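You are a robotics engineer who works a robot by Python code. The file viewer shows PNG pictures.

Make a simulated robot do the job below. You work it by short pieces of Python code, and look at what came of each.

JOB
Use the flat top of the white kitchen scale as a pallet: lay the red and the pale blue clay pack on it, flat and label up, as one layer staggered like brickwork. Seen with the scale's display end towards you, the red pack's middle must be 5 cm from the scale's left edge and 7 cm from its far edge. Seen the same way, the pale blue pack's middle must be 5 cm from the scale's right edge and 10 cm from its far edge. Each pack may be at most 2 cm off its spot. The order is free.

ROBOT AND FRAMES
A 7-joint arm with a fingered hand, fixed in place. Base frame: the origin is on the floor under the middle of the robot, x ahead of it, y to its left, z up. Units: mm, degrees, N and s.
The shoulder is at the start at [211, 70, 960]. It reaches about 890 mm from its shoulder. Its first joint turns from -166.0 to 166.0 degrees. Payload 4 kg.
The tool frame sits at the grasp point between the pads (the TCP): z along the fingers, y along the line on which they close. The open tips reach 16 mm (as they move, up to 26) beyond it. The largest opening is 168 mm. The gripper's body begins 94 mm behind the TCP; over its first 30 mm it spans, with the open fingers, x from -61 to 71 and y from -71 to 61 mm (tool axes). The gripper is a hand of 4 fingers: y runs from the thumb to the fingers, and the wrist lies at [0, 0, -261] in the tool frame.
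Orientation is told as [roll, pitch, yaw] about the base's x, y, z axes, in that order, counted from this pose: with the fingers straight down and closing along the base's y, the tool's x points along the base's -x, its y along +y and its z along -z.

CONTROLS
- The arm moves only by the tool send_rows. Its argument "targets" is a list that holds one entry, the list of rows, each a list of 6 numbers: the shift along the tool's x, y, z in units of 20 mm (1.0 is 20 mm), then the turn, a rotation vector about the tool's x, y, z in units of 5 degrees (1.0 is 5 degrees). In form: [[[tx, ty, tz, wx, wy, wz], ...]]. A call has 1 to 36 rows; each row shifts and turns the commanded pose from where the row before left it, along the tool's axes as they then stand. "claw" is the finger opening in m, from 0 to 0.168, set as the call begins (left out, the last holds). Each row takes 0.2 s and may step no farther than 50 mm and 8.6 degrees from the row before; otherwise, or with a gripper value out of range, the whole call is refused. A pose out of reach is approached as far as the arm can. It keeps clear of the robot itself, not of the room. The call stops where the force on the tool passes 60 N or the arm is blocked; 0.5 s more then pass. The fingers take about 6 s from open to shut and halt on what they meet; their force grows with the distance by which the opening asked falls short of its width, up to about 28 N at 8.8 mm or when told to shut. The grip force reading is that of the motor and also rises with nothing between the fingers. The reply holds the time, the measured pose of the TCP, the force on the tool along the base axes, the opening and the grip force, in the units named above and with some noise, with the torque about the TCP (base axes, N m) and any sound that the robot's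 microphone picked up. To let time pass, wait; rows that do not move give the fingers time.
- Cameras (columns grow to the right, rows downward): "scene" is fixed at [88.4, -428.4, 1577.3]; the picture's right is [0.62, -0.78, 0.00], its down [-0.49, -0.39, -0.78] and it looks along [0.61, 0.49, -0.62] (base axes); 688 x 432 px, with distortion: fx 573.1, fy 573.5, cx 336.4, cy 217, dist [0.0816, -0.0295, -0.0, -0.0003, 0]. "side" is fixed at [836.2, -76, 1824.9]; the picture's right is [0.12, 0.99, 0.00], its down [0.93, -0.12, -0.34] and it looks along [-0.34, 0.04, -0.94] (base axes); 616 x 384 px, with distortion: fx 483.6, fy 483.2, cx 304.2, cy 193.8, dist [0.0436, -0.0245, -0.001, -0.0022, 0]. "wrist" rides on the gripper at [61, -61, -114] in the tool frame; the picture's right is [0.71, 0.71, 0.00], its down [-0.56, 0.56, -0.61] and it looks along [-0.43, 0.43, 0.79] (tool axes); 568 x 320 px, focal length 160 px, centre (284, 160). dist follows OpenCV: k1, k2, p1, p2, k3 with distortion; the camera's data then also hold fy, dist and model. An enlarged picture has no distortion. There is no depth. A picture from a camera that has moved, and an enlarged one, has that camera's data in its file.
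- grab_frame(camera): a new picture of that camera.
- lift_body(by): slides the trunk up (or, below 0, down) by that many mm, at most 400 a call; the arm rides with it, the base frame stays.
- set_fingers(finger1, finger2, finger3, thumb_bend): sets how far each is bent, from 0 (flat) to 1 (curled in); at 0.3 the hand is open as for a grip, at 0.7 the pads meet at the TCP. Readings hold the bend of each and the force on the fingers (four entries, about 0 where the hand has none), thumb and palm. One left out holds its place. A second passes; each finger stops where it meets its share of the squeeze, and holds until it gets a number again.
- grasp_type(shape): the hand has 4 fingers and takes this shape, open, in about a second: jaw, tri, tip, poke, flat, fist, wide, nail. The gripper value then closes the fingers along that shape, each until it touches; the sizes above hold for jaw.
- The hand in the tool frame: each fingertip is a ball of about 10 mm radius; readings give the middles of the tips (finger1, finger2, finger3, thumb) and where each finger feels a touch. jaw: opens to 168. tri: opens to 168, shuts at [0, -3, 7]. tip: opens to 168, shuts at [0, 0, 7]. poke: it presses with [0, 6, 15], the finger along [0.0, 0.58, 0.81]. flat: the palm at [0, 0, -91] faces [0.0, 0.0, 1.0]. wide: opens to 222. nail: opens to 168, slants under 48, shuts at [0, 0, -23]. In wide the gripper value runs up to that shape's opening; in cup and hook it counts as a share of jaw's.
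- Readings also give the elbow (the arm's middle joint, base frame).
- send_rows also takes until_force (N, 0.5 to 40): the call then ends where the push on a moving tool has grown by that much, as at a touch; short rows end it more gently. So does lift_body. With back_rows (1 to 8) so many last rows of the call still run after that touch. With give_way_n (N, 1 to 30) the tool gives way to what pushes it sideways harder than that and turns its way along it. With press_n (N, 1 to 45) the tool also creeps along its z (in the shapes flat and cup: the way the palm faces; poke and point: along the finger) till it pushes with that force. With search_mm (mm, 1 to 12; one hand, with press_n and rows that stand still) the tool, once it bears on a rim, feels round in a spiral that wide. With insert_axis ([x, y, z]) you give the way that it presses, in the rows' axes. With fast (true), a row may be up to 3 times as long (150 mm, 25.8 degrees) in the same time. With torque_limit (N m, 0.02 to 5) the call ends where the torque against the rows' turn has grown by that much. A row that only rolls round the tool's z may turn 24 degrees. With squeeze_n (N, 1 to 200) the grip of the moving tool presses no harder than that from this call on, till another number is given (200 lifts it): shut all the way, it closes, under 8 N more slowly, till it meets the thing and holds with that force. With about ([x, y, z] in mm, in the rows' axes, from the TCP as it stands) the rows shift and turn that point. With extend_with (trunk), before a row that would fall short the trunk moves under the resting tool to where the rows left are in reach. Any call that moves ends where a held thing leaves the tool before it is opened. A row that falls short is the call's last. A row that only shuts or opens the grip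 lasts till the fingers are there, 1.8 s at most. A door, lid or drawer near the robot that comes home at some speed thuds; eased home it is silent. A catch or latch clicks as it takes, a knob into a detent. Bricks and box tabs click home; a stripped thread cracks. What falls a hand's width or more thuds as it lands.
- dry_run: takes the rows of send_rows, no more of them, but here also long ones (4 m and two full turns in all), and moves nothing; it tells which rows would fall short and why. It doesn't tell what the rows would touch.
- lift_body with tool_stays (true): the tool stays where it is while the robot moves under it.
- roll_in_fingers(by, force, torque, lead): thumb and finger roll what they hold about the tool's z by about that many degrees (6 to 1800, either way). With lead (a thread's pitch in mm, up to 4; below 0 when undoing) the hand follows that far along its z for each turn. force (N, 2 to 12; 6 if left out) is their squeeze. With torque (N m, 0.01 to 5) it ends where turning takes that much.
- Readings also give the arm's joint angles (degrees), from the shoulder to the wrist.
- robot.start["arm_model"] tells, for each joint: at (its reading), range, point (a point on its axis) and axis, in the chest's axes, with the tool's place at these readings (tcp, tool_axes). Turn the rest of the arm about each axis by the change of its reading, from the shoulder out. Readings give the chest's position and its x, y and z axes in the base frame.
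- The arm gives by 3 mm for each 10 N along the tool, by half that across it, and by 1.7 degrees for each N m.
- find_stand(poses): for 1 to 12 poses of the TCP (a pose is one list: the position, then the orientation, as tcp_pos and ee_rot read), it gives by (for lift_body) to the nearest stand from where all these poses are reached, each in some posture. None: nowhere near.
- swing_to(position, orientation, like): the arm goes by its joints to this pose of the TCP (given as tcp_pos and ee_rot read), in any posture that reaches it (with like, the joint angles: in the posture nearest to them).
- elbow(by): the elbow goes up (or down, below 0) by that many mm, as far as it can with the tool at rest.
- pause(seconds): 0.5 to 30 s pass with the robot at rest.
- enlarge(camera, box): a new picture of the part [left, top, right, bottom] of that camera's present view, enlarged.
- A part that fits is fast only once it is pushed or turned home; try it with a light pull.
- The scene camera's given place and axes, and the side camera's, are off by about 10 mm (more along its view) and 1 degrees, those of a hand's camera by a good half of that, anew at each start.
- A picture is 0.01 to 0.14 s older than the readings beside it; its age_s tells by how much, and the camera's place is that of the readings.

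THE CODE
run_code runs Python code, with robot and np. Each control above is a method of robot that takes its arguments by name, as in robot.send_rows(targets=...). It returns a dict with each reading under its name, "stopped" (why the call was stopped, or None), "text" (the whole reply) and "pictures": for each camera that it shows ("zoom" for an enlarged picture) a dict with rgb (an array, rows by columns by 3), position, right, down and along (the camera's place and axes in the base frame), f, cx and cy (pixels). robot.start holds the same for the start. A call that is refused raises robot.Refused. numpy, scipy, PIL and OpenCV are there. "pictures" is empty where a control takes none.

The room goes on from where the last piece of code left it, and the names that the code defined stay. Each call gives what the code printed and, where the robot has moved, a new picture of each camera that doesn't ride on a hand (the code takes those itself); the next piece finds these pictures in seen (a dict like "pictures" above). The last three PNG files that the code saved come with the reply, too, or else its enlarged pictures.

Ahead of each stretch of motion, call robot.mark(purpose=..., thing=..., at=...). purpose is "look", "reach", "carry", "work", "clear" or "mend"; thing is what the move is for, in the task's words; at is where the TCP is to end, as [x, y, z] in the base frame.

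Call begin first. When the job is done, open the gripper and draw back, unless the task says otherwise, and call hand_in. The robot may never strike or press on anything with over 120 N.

Request:
begin()

```text
The code runs in /workdir/runs/start0.
t: 0.0
tcp_pos: [448.9, 273.4, 1096.2]
ee_rot: [-0.1, 0.0, 0.1]
force: [0.2, -0.3, -0.3]
wrist_torque: [0.0, 0.01, -0.01]
finger_gap: 168.0
finger_force: 0.2
shape: jaw
bend: [0.3, 0.3, 0.3, 0.3]
finger forces: [0.0, 0.0, 0.0, 0.1, 0.1, 0.0]
fingertips: [[93.3, 0.5, 6.6], [-0.2, 93.5, 7.0], [-92.8, -0.4, 6.8], [-0.7, -92.9, 7.3]]
joint angles: [-24.9, -15.6, -1.3, 87.4, 0.2, 93.9, -49.7]
elbow: [231.9, 88.6, 1302.4]
trunk travel left (down, up): [-523.0, 67.0]
chest position: [-0.2, 0.1, 1038.6]
chest axes: [[1.0, 0.0, 0.0], [0.0, 1.0, -0.0001], [0.0, 0.0001, 1.0]]
at 0 s; pictures: scene, side
```

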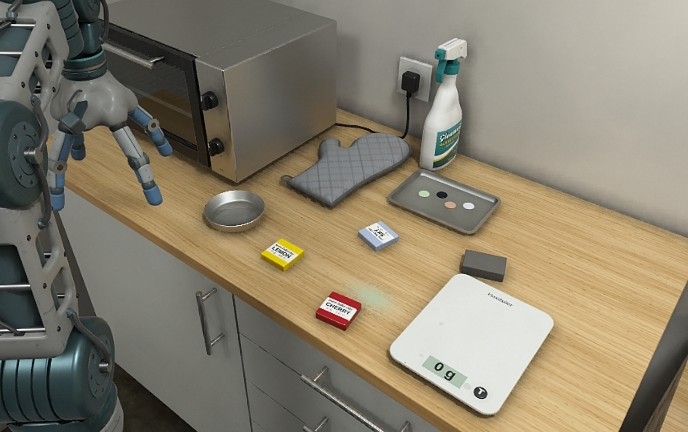

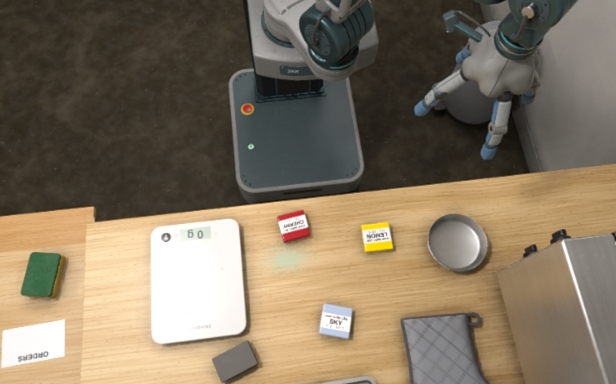

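```python
import cv2, json
from PIL import Image
print(robot.start.keys())
print(robot.start['arm_model'])
for k,p in robot.start['pictures'].items():
    print(k,{a:b for a,b in p.items() if a!='rgb'})
Z={}
def zoom(name,cam,box):
    r=robot.enlarge(camera=cam,box=box)
    p=r['pictures']['zoom']; Z[name]=p
    Image.fromarray(p['rgb']).save(name+'.png')
    print(name,p['rgb'].shape,{a:b for a,b in p.items() if a!='rgb'})
    return p
zoom('side_scale','side',[120,200,280,360])
zoom('scene_scale','scene',[375,260,575,425])
zoom('side_packs','side',[260,195,410,350])
```

```text
dict_keys(['stopped', 'text', 't', 'tcp_pos', 'ee_rot', 'force', 'wrist_torque', 'finger_gap', 'finger_force', 'shape', 'bend', 'finger forces', 'fingertips', 'joint angles', 'elbow', 'trunk travel left (down, up)', 'chest position', 'chest axes', 'pictures', 'arm_model'])
{'at': [-24.87, -15.63, -1.27, 87.38, 0.19, 93.89, -49.69], 'range': [[-164.0, 164.0], [-135.0, 135.0], [-84.0, 118.0], [2.0, 147.0], [-84.0, 84.0], [-115.0, 115.0], [-172.0, 172.0]], 'point': [[60.0, -0.1, -159.7], [210.6, 69.7, -79.7], [210.6, 69.7, 0.1], [233.5, 89.2, 263.1], [392.1, 224.7, 313.3], [449.1, 273.0, 318.4], [449.1, 273.0, 248.4]], 'axis': [[0.0, 0.0001, -1.0], [0.0, 0.0001, -1.0], [-0.6495, 0.7604, 0.0001], [-0.6495, 0.7604, 0.0001], [0.0516, 0.0442, -0.9977], [-0.647, 0.7625, 0.0003], [-0.0001, 0.0003, -1.0]], 'slides': [False, False, False, False, False, False, False], 'tcp': [449.0, 273.1, 57.6], 'tool_axes': [[-1.0, 0.0, 0.0001], [0.0, 1.0, 0.0003], [-0.0001, 0.0003, -1.0]]}
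scene {'position': array([  88.4, -428.4, 1577.3]), 'right': array([ 0.6227, -0.7824,  0.    ]), 'down': array([-0.4853, -0.3863, -0.7844]), 'along': array([ 0.6137,  0.4884, -0.6203]), 'f': 573.1, 'cx': 336.4, 'cy': 217.0, 'fy': 573.5, 'dist': array([ 0.0816, -0.0295, -0.    , -0.0003,  0.    ]), 'model': 'radial', 'age_s': 0.061}
wrist {'position': array([ 387.4,  212.5, 1212. ]), 'right': array([-7.077e-01,  7.065e-01,  4.000e-04]), 'down': array([0.5568, 0.5573, 0.6159]), 'along': array([ 0.4349,  0.4362, -0.7878]), 'f': 159.6, 'cx': 284.0, 'cy': 160.0, 'age_s': 0.019}
side {'position': array([ 836.2,  -76. , 1824.9]), 'right': array([0.1232, 0.9924, 0.    ]), 'down': array([ 0.933 , -0.1159, -0.3407]), 'along': array([-0.3381,  0.042 , -0.9402]), 'f': 483.6, 'cx': 304.2, 'cy': 193.8, 'fy': 483.2, 'dist': array([ 0.0436, -0.0245, -0.001 , -0.0022,  0.    ]), 'model': 'radial', 'age_s': 0.082}
side_scale (385, 616, 3) {'position': array([ 836.2,  -76. , 1824.9]), 'right': array([0.1232, 0.9924, 0.    ]), 'down': array([ 0.933 , -0.1159, -0.3407]), 'along': array([-0.3381,  0.042 , -0.9402]), 'f': 1167.4, 'cx': 557.3, 'cy': -15.0, 'age_s': 0.082}
scene_scale (433, 688, 3) {'position': array([  88.4, -428.4, 1577.3]), 'right': array([ 0.6227, -0.7824,  0.    ]), 'down': array([-0.4853, -0.3863, -0.7844]), 'along': array([ 0.6137,  0.4884, -0.6203]), 'f': 1519.9, 'cx': -19.1, 'cy': -112.6, 'age_s': 0.061}
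side_packs (385, 616, 3) {'position': array([ 836.2,  -76. , 1824.9]), 'right': array([0.1232, 0.9924, 0.    ]), 'down': array([ 0.933 , -0.1159, -0.3407]), 'along': array([-0.3381,  0.042 , -0.9402]), 'f': 1204.1, 'cx': 231.2, 'cy': -3.1, 'age_s': 0.082}
at 0 s; pictures: side_scale.png, scene_scale.png, side_packs.png
```

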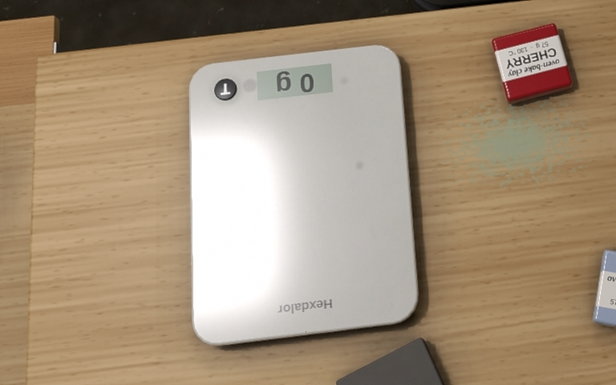

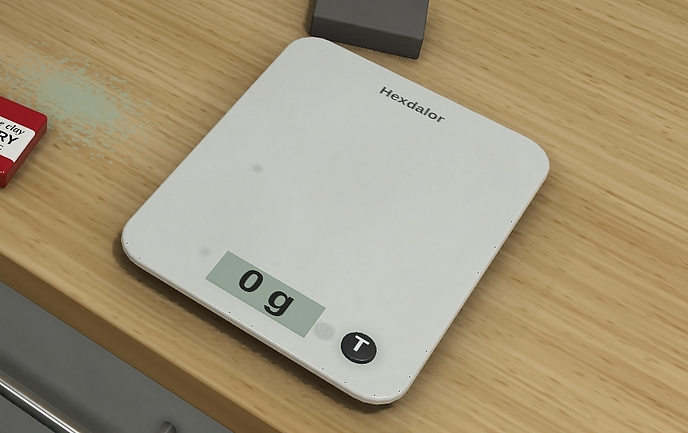

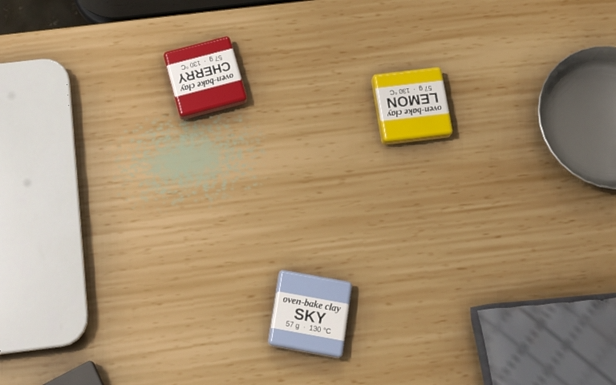

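```python
zoom('side_red','side',[265,196,325,258])
zoom('scene_red','scene',[305,280,375,342])
Image.fromarray(robot.start['pictures']['wrist']['rgb']).resize((1136,640),Image.LANCZOS).save('w.png')
```

```text
side_red (385, 616, 3) {'position': array([ 836.2,  -76. , 1824.9]), 'right': array([0.1232, 0.9924, 0.    ]), 'down': array([ 0.933 , -0.1159, -0.3407]), 'along': array([-0.3381,  0.042 , -0.9402]), 'f': 3000.0, 'cx': 364.8, 'cy': -13.7, 'age_s': 0.082}
scene_red (433, 688, 3) {'position': array([  88.4, -428.4, 1577.3]), 'right': array([ 0.6227, -0.7824,  0.    ]), 'down': array([-0.4853, -0.3863, -0.7844]), 'along': array([ 0.6137,  0.4884, -0.6203]), 'f': 4032.0, 'cx': 318.7, 'cy': -442.3, 'age_s': 0.061}
at 0 s; pictures: side_red.png, scene_red.png, w.png
```

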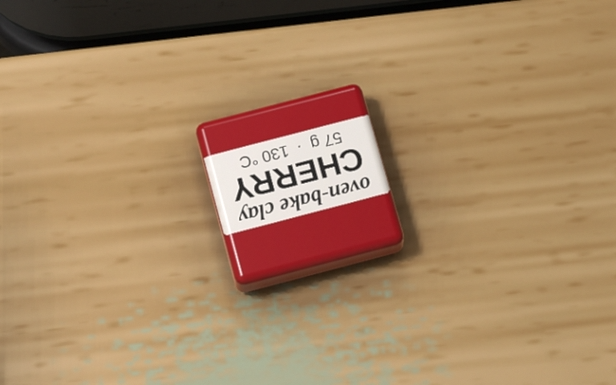

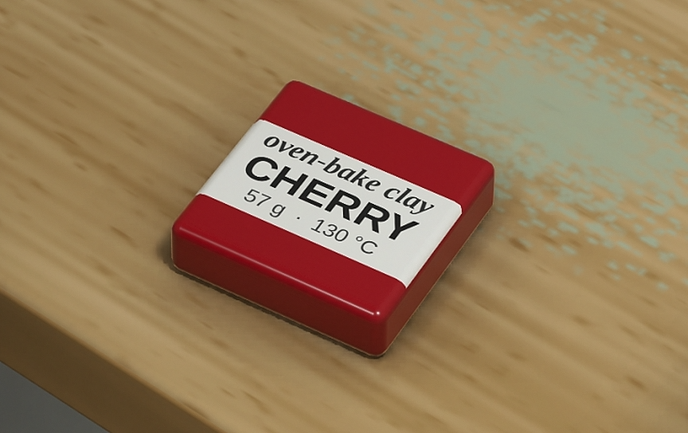

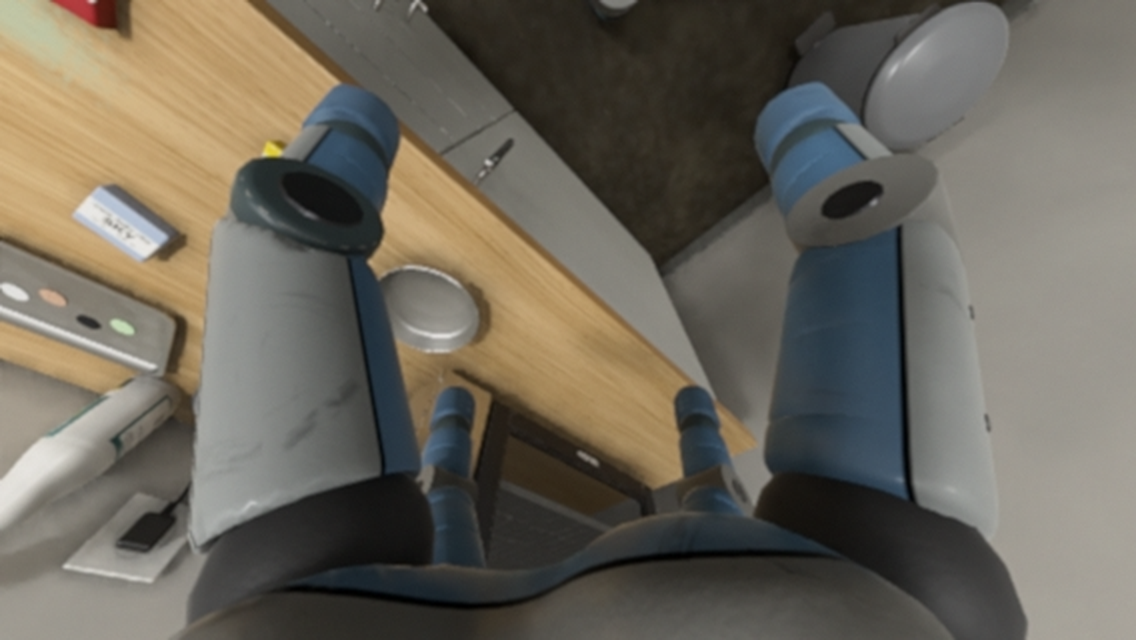

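```python
zoom('side_blue','side',[306,290,366,352])
zoom('scene_blue','scene',[344,205,414,267])
zoom('side_hand','side',[400,20,580,170])
```

```text
side_blue (385, 616, 3) {'position': array([ 836.2,  -76. , 1824.9]), 'right': array([0.1232, 0.9924, 0.    ]), 'down': array([ 0.933 , -0.1159, -0.3407]), 'along': array([-0.3381,  0.042 , -0.9402]), 'f': 3019.7, 'cx': 109.3, 'cy': -600.4, 'age_s': 0.082}
scene_blue (433, 688, 3) {'position': array([  88.4, -428.4, 1577.3]), 'right': array([ 0.6227, -0.7824,  0.    ]), 'down': array([-0.4853, -0.3863, -0.7844]), 'along': array([ 0.6137,  0.4884, -0.6203]), 'f': 4011.3, 'cx': 46.1, 'cy': 83.7, 'age_s': 0.061}
side_hand (385, 616, 3) {'position': array([ 836.2,  -76. , 1824.9]), 'right': array([0.1232, 0.9924, 0.    ]), 'down': array([ 0.933 , -0.1159, -0.3407]), 'along': array([-0.3381,  0.042 , -0.9402]), 'f': 1247.2, 'cx': -167.9, 'cy': 445.4, 'age_s': 0.082}
at 0 s; pictures: side_blue.png, scene_blue.png, side_hand.png
```

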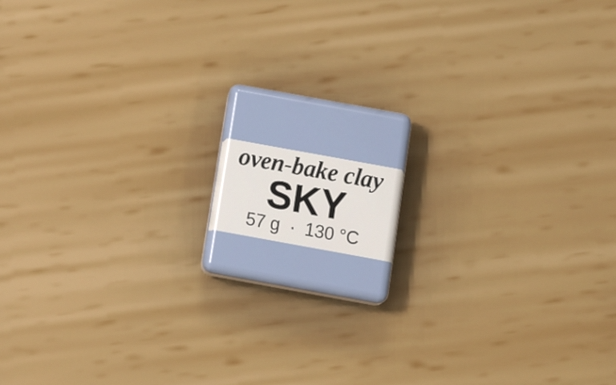

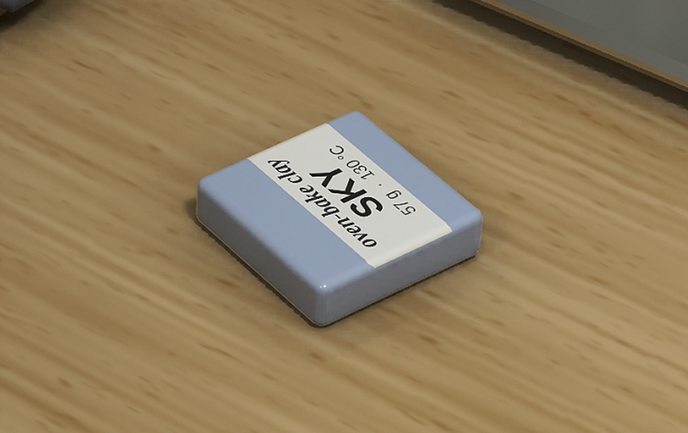

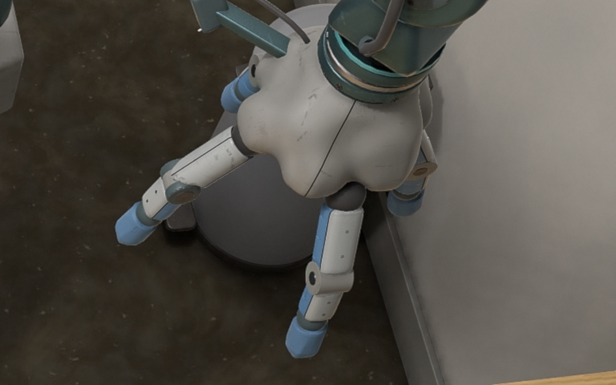

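```python
zoom('scene_hand','scene',[30,90,200,225])
def ray(p,uv):
    u,v=uv
    x=(u-p['cx'])/p['f']; y=(v-p['cy'])/p.get('fy',p['f'])
    if 'dist' in p:
        q=cv2.undistortPoints(np.array([[[x,y]]],float),np.eye(3),np.array(p['dist'],float))[0,0]; x,y=q
    d=p['along']+x*p['right']+y*p['down']
    return np.array(p['position'],float),d/np.linalg.norm(d)
def tri(*rs):
    A=np.zeros((3,3));b=np.zeros(3)
    for o,d in rs:
        M=np.eye(3)-np.outer(d,d);A+=M;b+=M@o
    X=np.linalg.solve(A,b)
    return X,[np.linalg.norm(np.cross(X-o,d)) for o,d in rs]
def onz(p,uv,z):
    o,d=ray(p,uv);return o+d*(z-o[2])/d[2]
def proj(p,X):
    v=np.array(X,float)-p['position'];x=v@p['right']/(v@p['along']);y=v@p['down']/(v@p['along'])
    if 'dist' in p:
        k1,k2,p1,p2,k3=p['dist'];r2=x*x+y*y;s=1+k1*r2+k2*r2*r2+k3*r2**3
        x,y=x*s+2*p1*x*y+p2*(r2+2*x*x),y*s+p1*(r2+2*y*y)+2*p2*x*y
    return np.array([p['cx']+p['f']*x,p['cy']+p.get('fy',p['f'])*y])
np.set_printoptions(precision=1,suppress=True)
pairs={
 'r_nl':(('side_red',(359,83)),('scene_red',(170,228))),
 'r_nr':(('side_red',(195,125)),('scene_red',(383,320))),
 'r_fr':(('side_red',(237,285)),('scene_red',(497,163))),
 'r_fl':(('side_red',(404,241)),('scene_red',(292,78))),
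 'b_nr':(('side_blue',(231,83)),('scene_blue',(322,293))),
 'b_nl':(('side_blue',(412,116)),('scene_blue',(195,183))),
 'b_fl':(('side_blue',(387,303)),('scene_blue',(357,109))),
 'b_fr':(('side_blue',(200,270)),('scene_blue',(485,212))),
 'T':(('side_scale',(225.5,89.5)),('scene_scale',(359,345))),
 'd1':(('side_scale',(257,71.5)),('scene_scale',(304,337.5))),
 'd2':(('side_scale',(331,64)),('scene_scale',(205,277))),
 'd3':(('side_scale',(333,92.5)),('scene_scale',(227,250.5))),
 'd4':(('side_scale',(258,100.5)),('scene_scale',(326,309))),
 'hex':(('side_scale',(305,306)),('scene_scale',(412,105))),
}
for k,(a,b) in pairs.items():
    print(k,*tri(ray(Z[a[0]],a[1]),ray(Z[b[0]],b[1])))
from scipy.spatial.transform import Rotation as Rot
R0=np.diag([-1.,1,-1])
def Rof(rpy): return Rot.from_euler('xyz',rpy,degrees=True).as_matrix()@R0
s=robot.start
for t in s['fingertips']:
    X=np.array(s['tcp_pos'])+Rof(s['ee_rot'])@np.array(t)
    print(X,proj(Z['side_hand'],X),proj(Z['scene_hand'],X),2*proj(s['pictures']['wrist'],X))
```

```text
scene_hand (433, 688, 3) {'position': array([  88.4, -428.4, 1577.3]), 'right': array([ 0.6227, -0.7824,  0.    ]), 'down': array([-0.4853, -0.3863, -0.7844]), 'along': array([ 0.6137,  0.4884, -0.6203]), 'f': 1855.1, 'cx': 1048.7, 'cy': 407.3, 'age_s': 0.061}
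r_nl [538.8 -36.1 917.5] [np.float64(6.0590130302441185), np.float64(6.059013030244268)]
r_nr [546.7 -89.  918.5] [np.float64(6.316378785344543), np.float64(6.316378785344589)]
r_fr [599.4 -80.9 917.2] [np.float64(6.951851736059364), np.float64(6.951851736059409)]
r_fl [591.7 -28.1 916.4] [np.float64(6.406596123473103), np.float64(6.406596123473137)]
b_nr [723.6 -19.8 914.6] [np.float64(7.139302775311082), np.float64(7.13930277531108)]
b_nl [739.5  31.9 913. ] [np.float64(6.952165654029827), np.float64(6.95216565402987)]
b_fl [791.1  16.7 912.9] [np.float64(7.215967815369047), np.float64(7.215967815369127)]
b_fr [775.1 -35.2 915.2] [np.float64(8.006887824016463), np.float64(8.00688782401667)]
T [ 565.2 -300.5  926.5] [np.float64(7.826377870863581), np.float64(7.826377870863535)]
d1 [ 552.9 -276.   924.8] [np.float64(7.420323743220581), np.float64(7.420323743220842)]
d2 [ 553.6 -217.2  924.4] [np.float64(7.413508570783074), np.float64(7.413508570783195)]
d3 [ 576.8 -217.   923. ] [np.float64(7.6856169422439695), np.float64(7.685616942244054)]
d4 [ 576.4 -276.2  923.3] [np.float64(7.638063164416943), np.float64(7.638063164416993)]
hex [ 738.4 -246.7  921.4] [np.float64(8.488496450878328), np.float64(8.48849645087825)]
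[ 355.6  273.7 1089.6] [245.5 103. ] [171.  365.2] [759.9 147.8]
[ 448.9  366.9 1089. ] [412.9 205.4] [240.2 205.6] [677.4 394.5]
[ 541.7  273.2 1089.4] [312.3 345.3] [513.1 189.8] [456.5 394.2]
[ 449.8  180.5 1089.1] [141.8 236.5] [481.4 345. ] [374.2 149.3]
at 0 s; pictures: scene_hand.png
```

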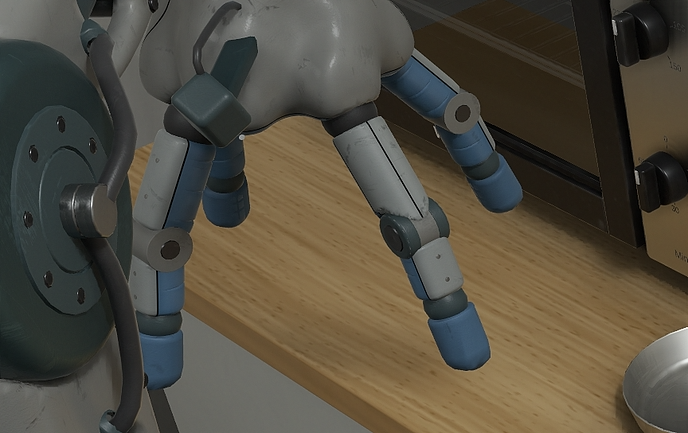

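```python
zoom('wr_blue','wrist',[0,80,130,200])
zoom('scene_tray','scene',[350,160,510,260])
zoom('wr_tips','wrist',[130,20,440,240])
```

```text
wr_blue (320, 568, 3) {'position': array([ 387.4,  212.5, 1212. ]), 'right': array([-0.7,  0.7,  0. ]), 'down': array([0.6, 0.6, 0.6]), 'along': array([ 0.4,  0.4, -0.8]), 'f': 425.7, 'cx': 757.3, 'cy': 213.3, 'age_s': 0.019}
scene_tray (433, 688, 3) {'position': array([  88.4, -428.4, 1577.3]), 'right': array([ 0.6, -0.8,  0. ]), 'down': array([-0.5, -0.4, -0.8]), 'along': array([ 0.6,  0.5, -0.6]), 'f': 2481.8, 'cx': -58.8, 'cy': 246.8, 'age_s': 0.061}
wr_tips (320, 568, 3) {'position': array([ 387.4,  212.5, 1212. ]), 'right': array([-0.7,  0.7,  0. ]), 'down': array([0.6, 0.6, 0.6]), 'along': array([ 0.4,  0.4, -0.8]), 'f': 232.2, 'cx': 282.5, 'cy': 203.6, 'age_s': 0.019}
at 0 s; pictures: wr_blue.png, scene_tray.png, wr_tips.png
```

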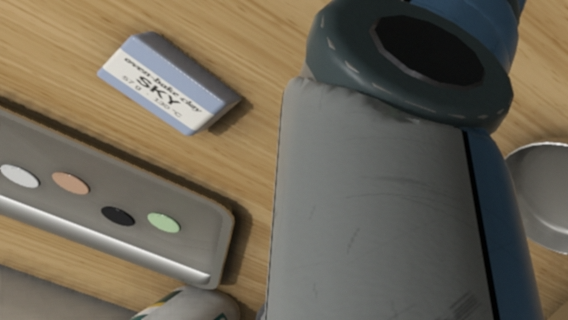

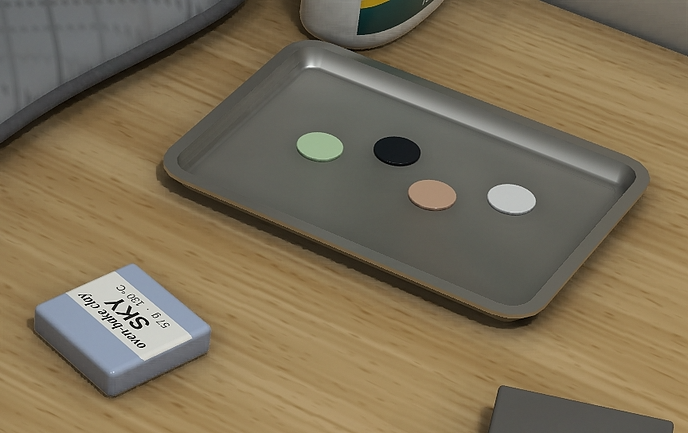

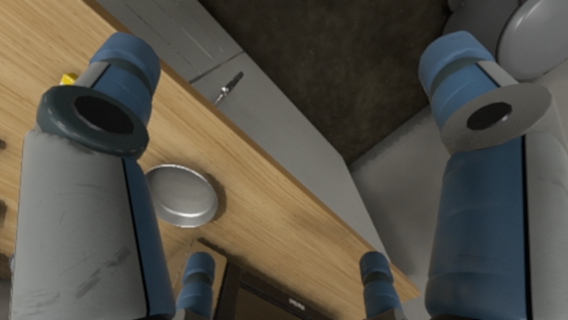

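```python
from scipy.optimize import least_squares
obs={k:list(v) for k,v in pairs.items()}
obs['b_nr'].append(('wr_blue',(133,34)));obs['b_nl'].append(('wr_blue',(228,101)));obs['b_fl'].append(('wr_blue',(190,137)));obs['b_fr'].append(('wr_blue',(96,74)))
obs['g']=[('wr_blue',(163.5,222.5)),('scene_tray',(320,145.5))]
obs['k']=[('wr_blue',(118,216)),('scene_tray',(397,149.5))]
obs['o']=[('wr_blue',(70,183)),('scene_tray',(432,194))]
obs['w']=[('wr_blue',(19,176)),('scene_tray',(511,198))]
tipsX=[np.array(s['tcp_pos'])+Rof(s['ee_rot'])@np.array(t) for t in [[93.2,0,7],[0,93.2,7],[-93.2,0,7],[0,-93.2,7]]]
known=[]
for X,a,b in zip(tipsX,[(234,98),(404,201),(303,342),(131,232)],[(157,366),(227,207),(501,192),(466,347)]):
    known+= [('side_hand',a,X,1.5),('scene_hand',b,X,1.5)]
WR={'wr_blue':Rof(s['ee_rot'])}
def camof(n): return 0 if n.startswith('scene') else 1 if n.startswith('side') else 2
def corr(n,c,p=None,Rt=None):
    p=dict(Z[n] if p is None else p);i=camof(n);dt=c[6*i:6*i+3];rv=np.radians(c[6*i+3:6*i+6])
    if i==2:
        Rt=WR[n] if Rt is None else Rt
        dt=Rt@dt;rv=Rt@rv
    R=Rot.from_rotvec(rv).as_matrix()
    p['position']=p['position']+dt
    for k in('right','down','along'):p[k]=R@p[k]
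    return p
groups=[['r_nl','r_nr','r_fr','r_fl','b_nr','b_nl','b_fl','b_fr'],['d1','d2','d3','d4','hex'],['g','k','o','w']]
def BA(verbose=True):
    keys=list(obs)
    X0=np.array([tri(*[ray(Z[n],uv) for n,uv in obs[k]])[0] for k in keys])
    def res(x):
        c=x[:18];P=dict(zip(keys,x[18:].reshape(-1,3)));r=[]
        C={}
        def cc(n):
            if n not in C:C[n]=corr(n,c)
            return C[n]
        for i,(st,sr) in enumerate([(8,.7),(8,.7),(4,.4)]):
            r+=list(c[6*i:6*i+3]/st)+list(c[6*i+3:6*i+6]/sr)
        for k in keys:
            for n,uv in obs[k]:
                p=cc(n);dep=(P[k]-p['position'])@p['along']
                r+=list((proj(p,P[k])-uv)*dep/p['f']/(0.7 if camof(n)<2 else 1.2))
        for n,uv,X,sg in known:
            p=cc(n);dep=(X-p['position'])@p['along']
            r+=list((proj(p,X)-uv)*dep/p['f']/sg)
        for g in groups:
            z=np.array([P[k][2] for k in g]);r+=list((z-z.mean())/0.5)
        return np.array(r)
    o=least_squares(res,np.r_[np.zeros(18),X0.ravel()])
    cov=np.linalg.inv(o.jac.T@o.jac);sd=np.sqrt(np.diag(cov))
    P=dict(zip(keys,o.x[18:].reshape(-1,3)))
    if verbose:
        print('cost',o.cost,len(o.fun));print(o.x[:18].reshape(3,6))
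        for k,e in zip(keys,sd[18:].reshape(-1,3)):print(k,P[k],e)
    return o.x[:18],P
cal,P=BA()
```

```text
cost 8.423403747618003 131
[[-4.4 -2.8  0.2 -0.2 -0.6 -0.2]
 [ 0.8  6.9 -5.   0.1 -0.1  0.1]
 [-3.1  0.2  2.8 -0.2  0.6  0.1]]
r_nl [545.1 -33.3 915.3] [1.8 1.9 2.4]
r_nr [553.  -86.2 915.4] [2.  2.  2.4]
r_fr [605.8 -78.3 915.3] [2.  2.  2.4]
r_fl [598.  -25.6 915.2] [1.8 1.9 2.4]
b_nr [729.8 -17.7 915.3] [2.2 2.1 2.4]
b_nl [745.2  33.4 915.1] [2.1 2.  2.4]
b_fl [797.   18.3 915.4] [2.4 2.2 2.4]
b_fr [781.4 -33.2 915.6] [2.4 2.2 2.5]
T [ 571.1 -298.8  922.5] [2.8 2.9 3.2]
d1 [ 558.9 -274.2  920.3] [2.7 2.8 3. ]
d2 [ 559.7 -215.   920.4] [2.5 2.5 2.9]
d3 [ 582.9 -214.8  920.2] [2.5 2.5 3. ]
d4 [ 582.3 -274.4  920.1] [2.7 2.8 3. ]
hex [ 744.6 -244.9  920.3] [2.9 2.9 3. ]
g [934.    7.1 906.3] [3.3 2.6 3.1]
k [953.7 -22.3 906.2] [3.5 2.7 3.1]
o [933.4 -52.3 906.3] [3.4 2.6 3.1]
w [953.1 -81.8 906.3] [3.6 2.8 3.1]
at 0 s; pictures: none, as the robot has not moved
```

```python
def ortho(p,z,xr,yr,res=3):
    # image up = +x, right = -y
    xs=np.arange(xr[1],xr[0],-1/res);ys=np.arange(yr[1],yr[0],-1/res)
    X,Y=np.meshgrid(xs,ys,indexing='ij');V=np.stack([X,Y,np.full_like(X,z)],-1)-p['position']
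    d=V@p['along'];u=p['cx']+p['f']*(V@p['right'])/d;v=p['cy']+p['f']*(V@p['down'])/d
    im=cv2.remap(p['rgb'],u.astype('f4'),v.astype('f4'),cv2.INTER_CUBIC).copy()
    for x in range(int(np.ceil(xr[0]/20)*20),int(xr[1]),20):
        r=int((xr[1]-x)*res);cv2.line(im,(0,r),(10,r),(0,255,255),1);cv2.putText(im,str(x),(12,r+4),0,.35,(0,255,255))
    for y in range(int(np.ceil(yr[0]/20)*20),int(yr[1]),20):
        c=int((yr[1]-y)*res);cv2.line(im,(c,0),(c,10),(0,255,255),1);cv2.putText(im,str(y),(c-14,22),0,.35,(0,255,255))
    return im
a=ortho(corr('side_scale',cal),920.2,(520,800),(-350,-140));b=ortho(corr('scene_scale',cal),920.2,(520,800),(-350,-140))
Image.fromarray(np.hstack([a,b])).save('o.png')
p=corr('scene_red',cal)
for z in (915.3,903,901,899,897): print(z,proj(p,[553,-86.2,z]),proj(p,[545.1,-33.3,z]))
```

```text
915.3 [381.6 320.7] [169.1 226.9]
903 [380.5 358.8] [169.9 264.9]
901 [380.3 364.9] [170.  271.1]
899 [380.1 371. ] [170.1 277.2]
897 [380.  377.1] [170.2 283.3]
at 0 s; pictures: o.png
```

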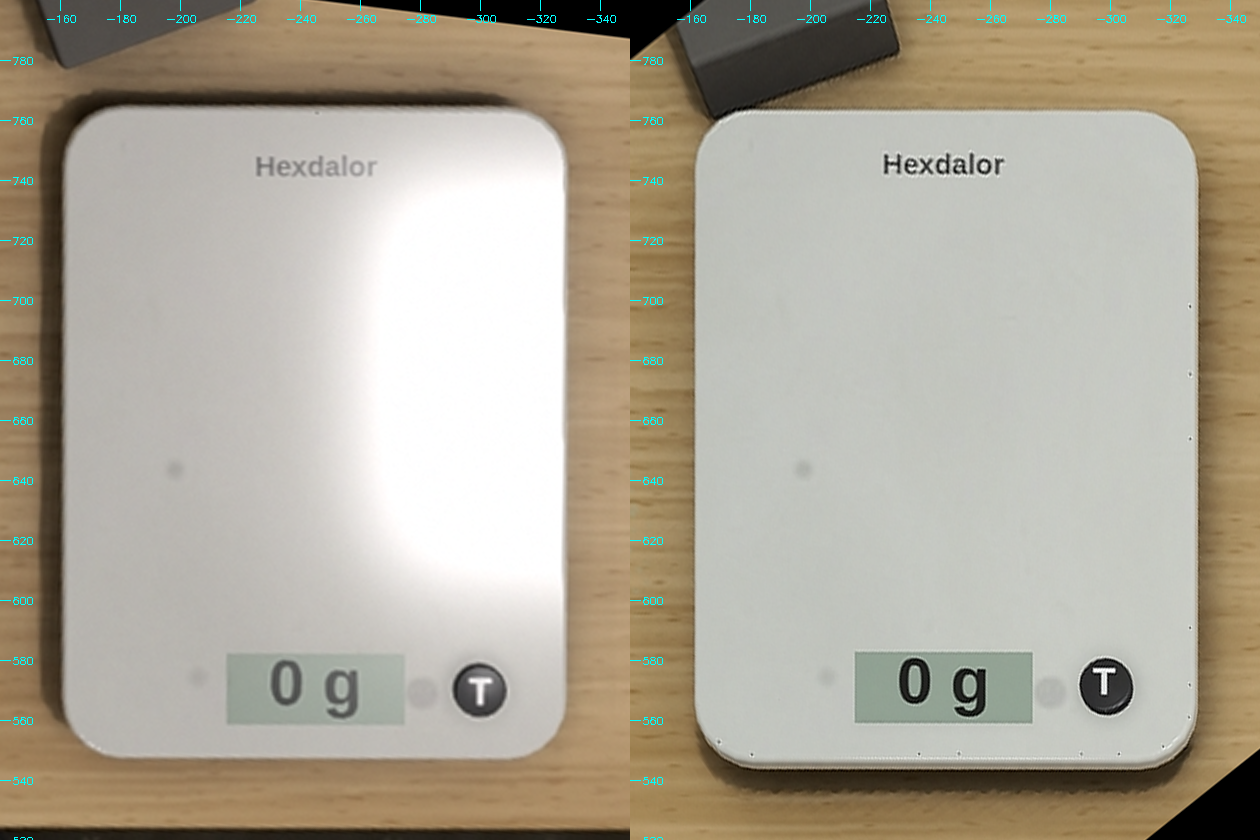

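```python
Z['scene0']=robot.start['pictures']['scene'];Z['side0']=robot.start['pictures']['side']
sc,sd=corr('scene0',cal),corr('side0',cal)
print('oven top corner',tri(ray(sc,(224,68)),ray(sd,(562,240))))
print('oven bottom corner',tri(ray(sc,(236,183)),ray(sd,(497,273))))
print('knob',tri(ray(sc,(207,101)),ray(sd,(559,234))))
print('mitt corner',tri(ray(sc,(331,203)),ray(sd,(402,319))))
print('dark block',tri(ray(sc,(461,264)),ray(sd,(248,341))))
def rows_path(p0,R0_,pts,R1,n,rot_span=(0,1),ease=True):
    # Bezier-like smooth path through control points pts (last is the goal)
    C=np.array([p0]+list(pts),float)
    def bez(t):
        Q=C.copy()
        while len(Q)>1:Q=Q[:-1]*(1-t)+Q[1:]*t
        return Q[0]
    T=np.linspace(0,1,400);B=np.array([bez(t) for t in T]);L=np.r_[0,np.cumsum(np.linalg.norm(np.diff(B,axis=0),axis=1))]
    rv=Rot.from_matrix(R0_.T@R1).as_rotvec()
    rows=[];pp=C[0];Rp=R0_;path=[]
    for i in range(1,n+1):
        u=i/n;u=(1-np.cos(np.pi*u))/2 if ease else u
        p=np.array([np.interp(u*L[-1],L,B[:,k]) for k in range(3)])
        w=np.clip((u-rot_span[0])/(rot_span[1]-rot_span[0]),0,1)
        R=R0_@Rot.from_rotvec(rv*w).as_matrix()
        rows.append([float(v) for v in np.r_[Rp.T@(p-pp)/20,np.degrees(Rot.from_matrix(Rp.T@R).as_rotvec())/5]])
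        pp,Rp=p,R;path.append(p)
    return rows,np.array(path)
red=np.mean([P[k] for k in('r_nl','r_nr','r_fr','r_fl')],0);blue=np.mean([P[k] for k in('b_nl','b_nr','b_fr','b_fl')],0)
print(red,blue)
print(robot.find_stand(poses=[[red[0],red[1],926,0,0,-81.6],[693.5,-211.3,945,0,0,-90],[blue[0],blue[1],926,0,0,-106.5],[663.5,-278.5,945,0,0,-90],[663.5,-278.5,1080,0,0,-90]])['text'])
rows,path=rows_path(s['tcp_pos'],Rof(s['ee_rot']),[[470,100,1100],[red[0],red[1],1090],[red[0],red[1],975]],Rof([0,0,-81.6]),22,(0,.92))
print(path,np.abs(rows).max(0))
print(robot.dry_run(targets=[rows])['text'])
```

```text
oven top corner (array([ 712.6,  309.4, 1160.9]), [np.float64(0.12618586474018376), np.float64(0.12618586474033983)])
oven bottom corner (array([712.6, 312.9, 916.3]), [np.float64(1.5589387265440693), np.float64(1.5589387265442372)])
knob (array([ 691.4,  343.7, 1096.1]), [np.float64(1.3869220859641465), np.float64(1.3869220859642144)])
mitt corner (array([774.8, 118.7, 921.8]), [np.float64(0.4846826425469937), np.float64(0.4846826425469385)])
dark block (array([ 778.5, -159.1,  921.8]), [np.float64(0.981145426414755), np.float64(0.9811454264147638)])
[575.5 -55.9 915.3] [763.4   0.2 915.4]
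by: None
[[ 449.2  271.3 1096.2]
 [ 450.   265.1 1096.4]
 [ 451.5  255.  1096.5]
 [ 453.8  241.1 1096.7]
 [ 457.2  223.9 1096.8]
 [ 461.8  203.6 1096.8]
 [ 467.8  180.9 1096.3]
 [ 475.2  156.3 1095.4]
 [ 483.9  130.3 1093.8]
 [ 494.   103.6 1091.2]
 [ 505.1   76.8 1087.3]
 [ 516.9   50.5 1081.9]
 [ 529.    25.6 1074.6]
 [ 540.9    2.8 1065. ]
 [ 551.9  -17.1 1052.9]
 [ 561.2  -33.1 1038.5]
 [ 568.1  -44.4 1022.6]
 [ 572.4  -51.1 1007. ]
 [ 574.5  -54.4  993.5]
 [ 575.3  -55.6  983.3]
 [ 575.5  -55.8  977.1]
 [ 575.5  -55.9  975. ]] [1.3 1.  0.8 0.  0.  1.3]
every row is in reach
fingertips at the last pose, as now bent (base frame): [[562.0, 36.0, 968.0], [667.0, -42.0, 968.0], [589.0, -148.0, 968.0], [483.0, -69.0, 968.0]]
at 0 s; pictures: scene, side
```

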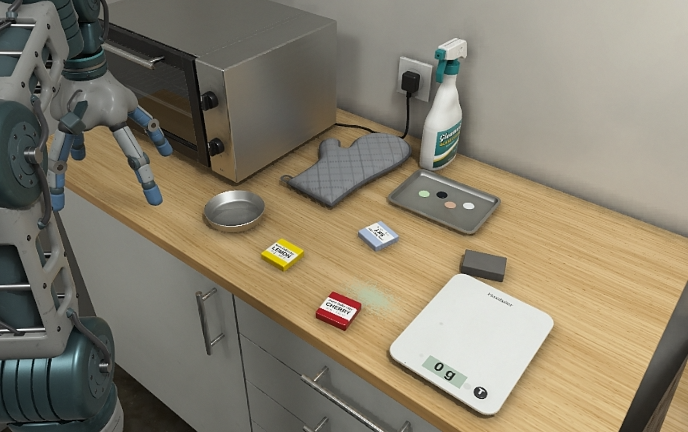

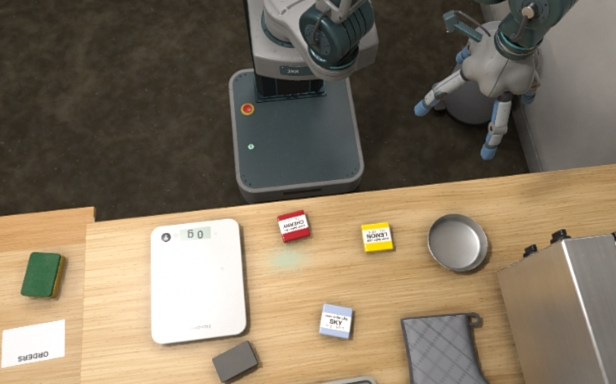

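```python
def dry(pos,R,r0=None):
    r0=r0 or s
    rows,_=rows_path(r0['tcp_pos'],Rof(r0['ee_rot']),[pos],R,6,ease=False)
    return robot.dry_run(targets=[rows])['text']
for ps in [[red[0],red[1],926,0,0,-81.6],[693.5,-211.3,945,0,0,-90],[693.5,-211.3,1000,0,0,-90],[blue[0],blue[1],926,0,0,-106.5],[blue[0],blue[1],990,0,0,-106.5],[663.5,-278.5,945,0,0,-90],[663.5,-278.5,1080,0,0,-90]]:
    ps=[float(v) for v in ps]
    print(ps,robot.find_stand(poses=[ps])['text']);print('   ',dry(ps[:3],Rof(ps[3:])))
```

```text
[575.4904616557069, -55.85493662210054, 926.0, 0.0, 0.0, -81.6] by: 0.0
    every row is in reach
fingertips at the last pose, as now bent (base frame): [[562.0, 36.0, 919.0], [667.0, -43.0, 919.0], [588.0, -148.0, 919.0], [483.0, -69.0, 919.0]]
[693.5, -211.3, 945.0, 0.0, 0.0, -90.0] by: None
    every row is in reach
fingertips at the last pose, as now bent (base frame): [[693.0, -119.0, 938.0], [786.0, -212.0, 938.0], [693.0, -305.0, 938.0], [600.0, -211.0, 938.0]]
[693.5, -211.3, 1000.0, 0.0, 0.0, -90.0] by: None
    every row is in reach
fingertips at the last pose, as now bent (base frame): [[693.0, -119.0, 993.0], [786.0, -212.0, 993.0], [692.0, -305.0, 993.0], [600.0, -211.0, 993.0]]
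[763.3558738125525, 0.20476209696519998, 926.0, 0.0, 0.0, -106.5] by: None
    would fall short: row 6 (row 6: the arm can't take that pose from this posture; short by 7.0 mm and 2.0 degrees; the last pose is in reach with the trunk moved by 50.0 mm; with extend_with the robot looks for a place from which the rows are in reach)
fingertips at the last pose, as now bent (base frame): [[789.0, 89.0, 919.0], [852.0, -27.0, 919.0], [736.0, -89.0, 919.0], [674.0, 26.0, 919.0]]
[763.3558738125525, 0.20476209696519998, 990.0, 0.0, 0.0, -106.5] by: None
    would fall short: row 6 (row 6: the arm can't take that pose from this posture; short by 44.0 mm and 11.0 degrees; no clear posture reaches the last pose from here; it does with the tool turned by [7.0, -13.0, 0.0] degrees about the base axes; with extend_with the robot looks for a place from which the rows are in reach)
fingertips at the last pose, as now bent (base frame): [[790.0, 89.0, 983.0], [852.0, -27.0, 983.0], [736.0, -89.0, 983.0], [674.0, 26.0, 983.0]]
[663.5, -278.5, 945.0, 0.0, 0.0, -90.0] by: None
    every row is in reach
fingertips at the last pose, as now bent (base frame): [[663.0, -186.0, 938.0], [756.0, -279.0, 938.0], [662.0, -372.0, 938.0], [570.0, -279.0, 938.0]]
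[663.5, -278.5, 1080.0, 0.0, 0.0, -90.0] by: None
    would fall short: row 6 (row 6: joint 6 at its end (1 is at the shoulder); short by 48.0 mm and 7.0 degrees; no clear posture reaches the last pose from here; it does with the tool turned by [0.0, -15.0, 0.0] degrees about the base axes; with extend_with the robot looks for a place from which the rows are in reach)
fingertips at the last pose, as now bent (base frame): [[663.0, -186.0, 1073.0], [756.0, -279.0, 1073.0], [662.0, -372.0, 1073.0], [570.0, -279.0, 1073.0]]
at 0 s; pictures: scene, side
```

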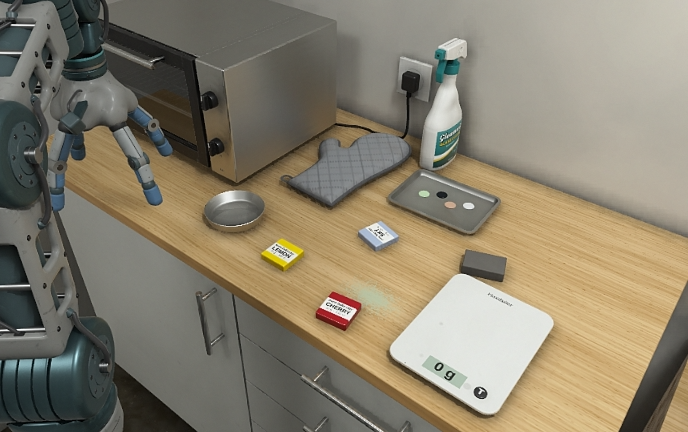

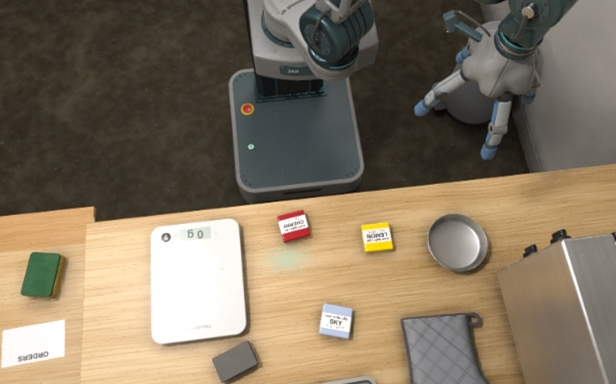

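```python
am=robot.start['arm_model'];q0=np.array(am['at']);rng=np.array(am['range'])
def fk(q,cz=1038.6):
    R=np.eye(3);t=np.zeros(3);pts=[]
    for a,p,d in zip(am['axis'],am['point'],np.array(q)-q0):
        a=np.array(a);p=np.array(p);pts.append(R@p+t+[0,0,cz])
        Ri=Rot.from_rotvec(a/np.linalg.norm(a)*np.radians(d)).as_matrix()
        t=t+R@(p-Ri@p);R=R@Ri
    return R@np.array(am['tcp'])+t+[0,0,cz],R@np.array(am['tool_axes']).T,pts
def ik(pos,R,cz,qi=None):
    qi=np.array([0,0,20,60,0,100,80.]) if qi is None else qi
    def f(q):
        p,Rq,_=fk(q,cz);return np.r_[p-pos,5*np.degrees(Rot.from_matrix(R.T@Rq).as_rotvec()),1e-3*(q-qi)]
    o=least_squares(f,qi,bounds=(rng[:,0],rng[:,1]));return o.x,np.linalg.norm(o.fun[:6])
for cz in(1038.6,1080,1100):
  for lean in (0,5,10):
    for z in (926,960,990):
        q,e=ik(np.array([763.4,0,z]),Rot.from_euler('y',-lean,degrees=True).as_matrix()@Rof([0,0,-106.5]),cz);print(cz,lean,z,q,round(e,1))
for pos in ([575,-56,926],[693.5,-211.3,945],[693.5,-211.3,990],[663.5,-278.5,945],[663.5,-278.5,1030]):
    print(pos,*ik(np.array(pos),Rof([0,0,-90]),1100))
```

```text
1038.6 0 926 [-0.   0.  66.7 14.9 -0.  97.9 16.5] 3.0
1038.6 0 960 [ -0.    0.   63.3  14.9  -0.  100.4  16.5] 10.6
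1038.6 0 990 [ -0.    0.   60.3  15.   -0.  102.4  16.5] 18.5
1038.6 5 926 [ 2.7 -3.6 51.  44.2  0.5 79.8 16.9] 0.0
1038.6 5 960 [  2.7  -1.3  54.6  30.8 -15.7  89.6  30.8] 0.0
1038.6 5 990 [-0.   0.  59.9 14.9 -0.  99.9 16.5] 2.2
1038.6 10 926 [ 4.2 -5.7 42.9 58.9  0.7 68.2 17.3] 0.0
1038.6 10 960 [ 2.4 -3.4 42.5 52.8  0.6 74.7 16.8] 0.0
1038.6 10 990 [-1.   1.4 43.5 45.2 -0.4 81.3 16.5] 0.0
1080 0 926 [ 2.7 -3.5 62.7 30.8  0.1 86.5 17.3] 0.0
1080 0 960 [-0.   0.  67.5 15.  -0.  97.3 16.5] 1.6
1080 0 990 [-0.   0.  64.4 14.9 -0.  99.6 16.5] 7.9
1080 5 926 [ 4.4 -5.9 51.7 51.2  0.4 72.1 17.6] 0.0
1080 5 960 [ 3.1 -4.2 50.9 45.7  0.5 78.3 17.1] 0.0
1080 5 990 [ 0.1 -0.1 51.7 38.4  0.1 84.9 16.4] 0.0
1080 10 926 [ 5.5 -7.5 44.8 63.9  0.7 61.3 17.8] 0.0
1080 10 960 [ 4.5 -6.1 43.2 59.9  0.7 66.9 17.4] 0.0
1080 10 990 [ 3.1 -4.3 42.5 55.1  0.7 72.4 17. ] 0.0
1100 0 926 [ 3.4 -4.4 62.4 35.3  0.  82.3 17.5] 0.0
1100 0 960 [ 0.6 -0.6 63.7 26.1 -1.7 90.2 18.2] 0.0
1100 0 990 [-0.   0.  66.5 14.9 -0.  98.1 16.5] 3.5
1100 5 926 [ 4.9 -6.5 52.6 53.4  0.4 68.9 17.7] 0.0
1100 5 960 [ 4.  -5.3 51.2 49.2  0.5 74.6 17.4] 0.0
1100 5 990 [ 2.5 -3.3 51.  43.6  0.5 80.4 16.9] 0.0
1100 10 926 [ 6.  -8.1 46.1 65.7  0.7 58.2 18. ] 0.0
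1100 10 960 [ 5.1 -7.  44.  62.5  0.7 63.5 17.7] 0.0
1100 10 990 [ 4.1 -5.6 42.9 58.5  0.7 68.7 17.3] 0.0
[575, -56, 926] [ 21.8 -22.7  18.  110.8   0.   51.2   0.9] 3.9644160492433676e-05
[693.5, -211.3, 945] [ 23.   -6.   47.4  58.8   0.   73.8 -17. ] 5.291990265244274e-05
[693.5, -211.3, 990] [ 22.4  -5.3  46.   52.2   0.   81.8 -17.2] 0.00010844184164508662
[663.5, -278.5, 945] [ 28.1  -4.5  46.4  60.6   0.   73.  -23.7] 5.341525859018604e-05
[663.5, -278.5, 1030] [ 26.8  -2.7  45.4  45.4   0.3  89.2 -24.4] 0.0013123577137916756
at 0 s; pictures: none, as the robot has not moved
```

```python
def show(r):
    print({k:r.get(k) for k in('stopped','t','tcp_pos','ee_rot','force','wrist_torque','finger_gap','finger_force','bend','finger forces','fingertips','joint angles','chest position')})
robot.mark(purpose='reach',thing='red clay pack',at=[575.5,-55.9,927])
r=robot.grasp_type(shape='tip');show(r)
rows,path=rows_path(r['tcp_pos'],Rof(r['ee_rot']),[[470,100,1100],[red[0],red[1],1085],[red[0],red[1],965]],Rof([0,0,-81.6]),20,(0,.92))
r=robot.send_rows(targets=[rows],claw=0.078);show(r);print(r['pictures'].keys())
r_pre=r
w=robot.grab_frame(camera='wrist')['pictures']['wrist'];Image.fromarray(w['rgb']).resize((1136,640),Image.LANCZOS).save('w.png')
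```

```text
{'stopped': None, 't': 0.9, 'tcp_pos': [448.9, 273.4, 1096.2], 'ee_rot': [-0.1, 0.0, 0.1], 'force': [0.4, 0.1, -0.3], 'wrist_torque': [0.01, 0.04, 0.01], 'finger_gap': 168.0, 'finger_force': 0.0, 'bend': [0.09, 0.3, 0.09, 0.3], 'finger forces': [0.1, 0.1, 0.0, 0.0, 0.0, 0.0], 'fingertips': [[119.6, 0.1, -9.4], [-0.2, 93.5, 7.0], [-119.9, -0.2, -8.9], [-0.7, -92.9, 7.3]], 'joint angles': [-24.9, -15.6, -1.3, 87.4, 0.2, 93.9, -49.7], 'chest position': [-0.2, 0.1, 1038.6]}
{'stopped': None, 't': 5.3, 'tcp_pos': [575.6, -56.1, 966.6], 'ee_rot': [-0.1, 0.0, -81.7], 'force': [-0.1, -0.3, -0.5], 'wrist_torque': [-0.02, -0.01, 0.01], 'finger_gap': 77.9, 'finger_force': 0.0, 'bend': [0.04, 0.52, 0.04, 0.51], 'finger forces': [0.1, 0.0, 0.0, 0.1, 0.0, 0.0], 'fingertips': [[124.2, 0.1, -12.5], [0.2, 48.2, 5.4], [-123.7, 0.3, -13.3], [0.5, -48.1, 6.4]], 'joint angles': [0.3, 8.7, 8.1, 102.5, 0.0, 69.4, -17.2], 'chest position': [-0.1, 0.1, 1038.6]}
dict_keys([])
at 5 s; pictures: scene, side, w.png
```

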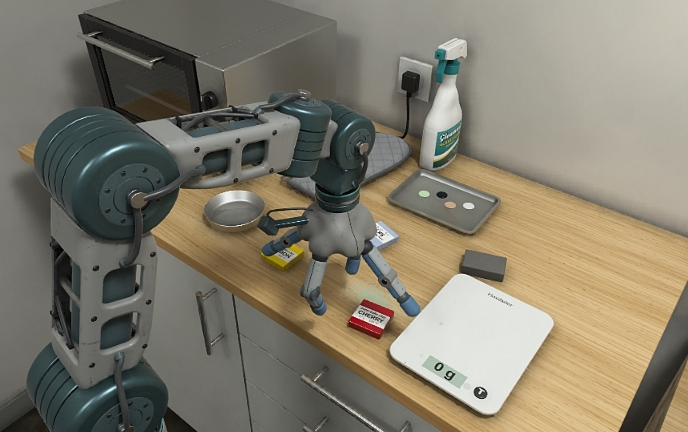

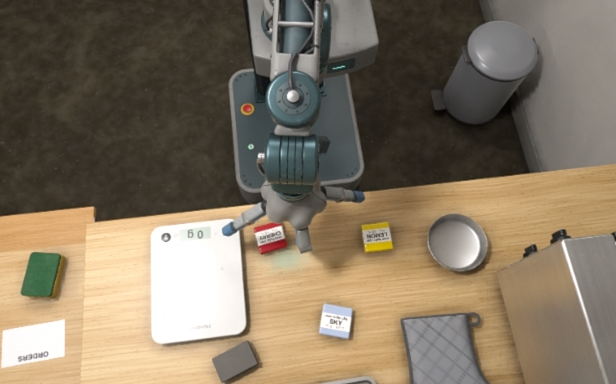

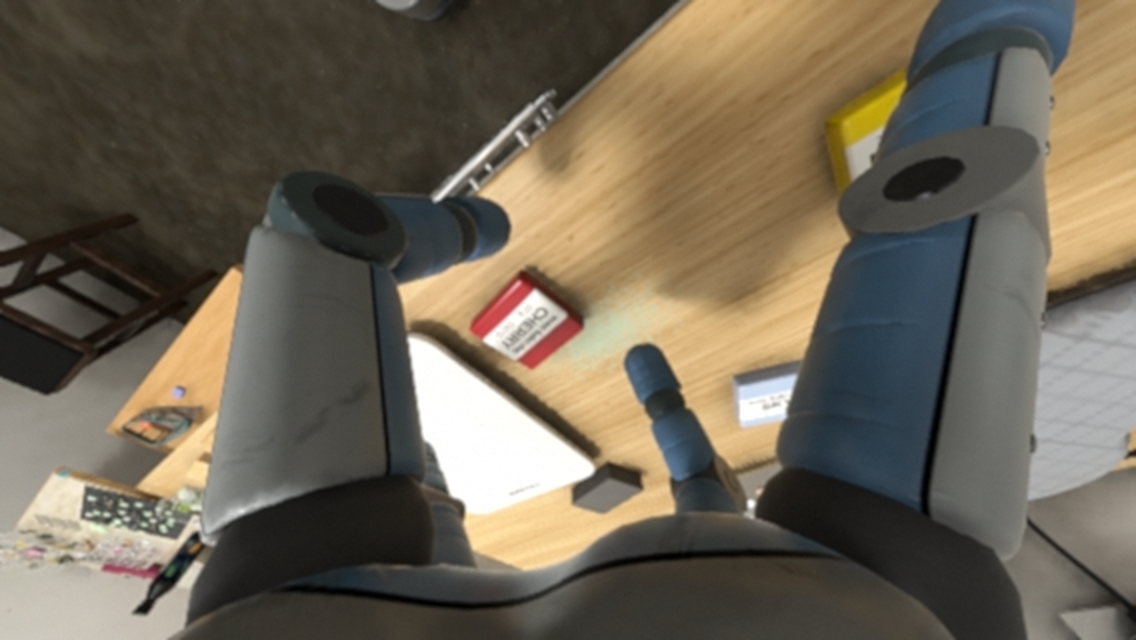

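```python
print(r['text'])
zoom('side_h2','side',[215,175,375,275])
zoom('scene_h2','scene',[255,230,430,342])
zoom('wr_red2','wrist',[200,90,360,210]);WR['wr_red2']=Rof(r['ee_rot'])
for t in r['fingertips']:
    X=np.array(r['tcp_pos'])+Rof(r['ee_rot'])@np.array(t)
    print(X,proj(corr('side_h2',cal),X),proj(corr('scene_h2',cal),X),proj(corr('wr_red2',cal),X))
```

```text
t: 5.3
tcp_pos: [575.6, -56.1, 966.6]
ee_rot: [-0.1, 0.0, -81.7]
force: [-0.1, -0.3, -0.5]
wrist_torque: [-0.02, -0.01, 0.01]
finger_gap: 77.9
finger_force: 0.0
shape: tip
bend: [0.04, 0.52, 0.04, 0.51]
finger forces: [0.1, 0.0, 0.0, 0.1, 0.0, 0.0]
fingertips: [[124.2, 0.1, -12.5], [0.2, 48.2, 5.4], [-123.7, 0.3, -13.3], [0.5, -48.1, 6.4]]
joint angles: [0.3, 8.7, 8.1, 102.5, 0.0, 69.4, -17.2]
elbow: [298.1, -11.5, 1292.9]
joints allow a turn about the tool's z of: [200.0, -170.0]
trunk travel left (down, up): [-523.0, 67.0]
chest position: [-0.1, 0.1, 1038.6]
chest axes: [[1.0, 0.0, -0.0001], [0.0, 1.0, -0.0001], [0.0001, 0.0001, 1.0]]
side_h2 (385, 616, 3) {'position': array([ 836.2,  -76. , 1824.9]), 'right': array([0.1, 1. , 0. ]), 'down': array([ 0.9, -0.1, -0.3]), 'along': array([-0.3,  0. , -0.9]), 'f': 1861.3, 'cx': 342.7, 'cy': 72.3, 'age_s': 0.071}
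scene_h2 (433, 688, 3) {'position': array([  88.4, -428.4, 1577.3]), 'right': array([ 0.6, -0.8,  0. ]), 'down': array([-0.5, -0.4, -0.8]), 'along': array([ 0.6,  0.5, -0.6]), 'f': 2228.2, 'cx': 320.3, 'cy': -50.7, 'age_s': 0.049}
wr_red2 (320, 568, 3) {'position': array([ 505.5,   -3.7, 1079.7]), 'right': array([0.6, 0.8, 0. ]), 'down': array([ 0.6, -0.5,  0.6]), 'along': array([ 0.5, -0.4, -0.8]), 'f': 425.7, 'cx': 294.7, 'cy': 186.7, 'age_s': 0.041}
[557.8  66.8 979.1] [549.5  91.9] [66.4 77.7] [ 788.6 -161.9]
[623.3 -48.9 961.1] [325.8 262.1] [390.2 146.8] [385.6 246.6]
[ 593.8 -178.5  979.9] [ 42.  223.9] [628.9 306. ] [ 93.6 370. ]
[527.9 -62.6 960.3] [275.2  77.6] [266.5 299.9] [180.9  80.3]
at 5 s; pictures: side_h2.png, scene_h2.png, wr_red2.png
```

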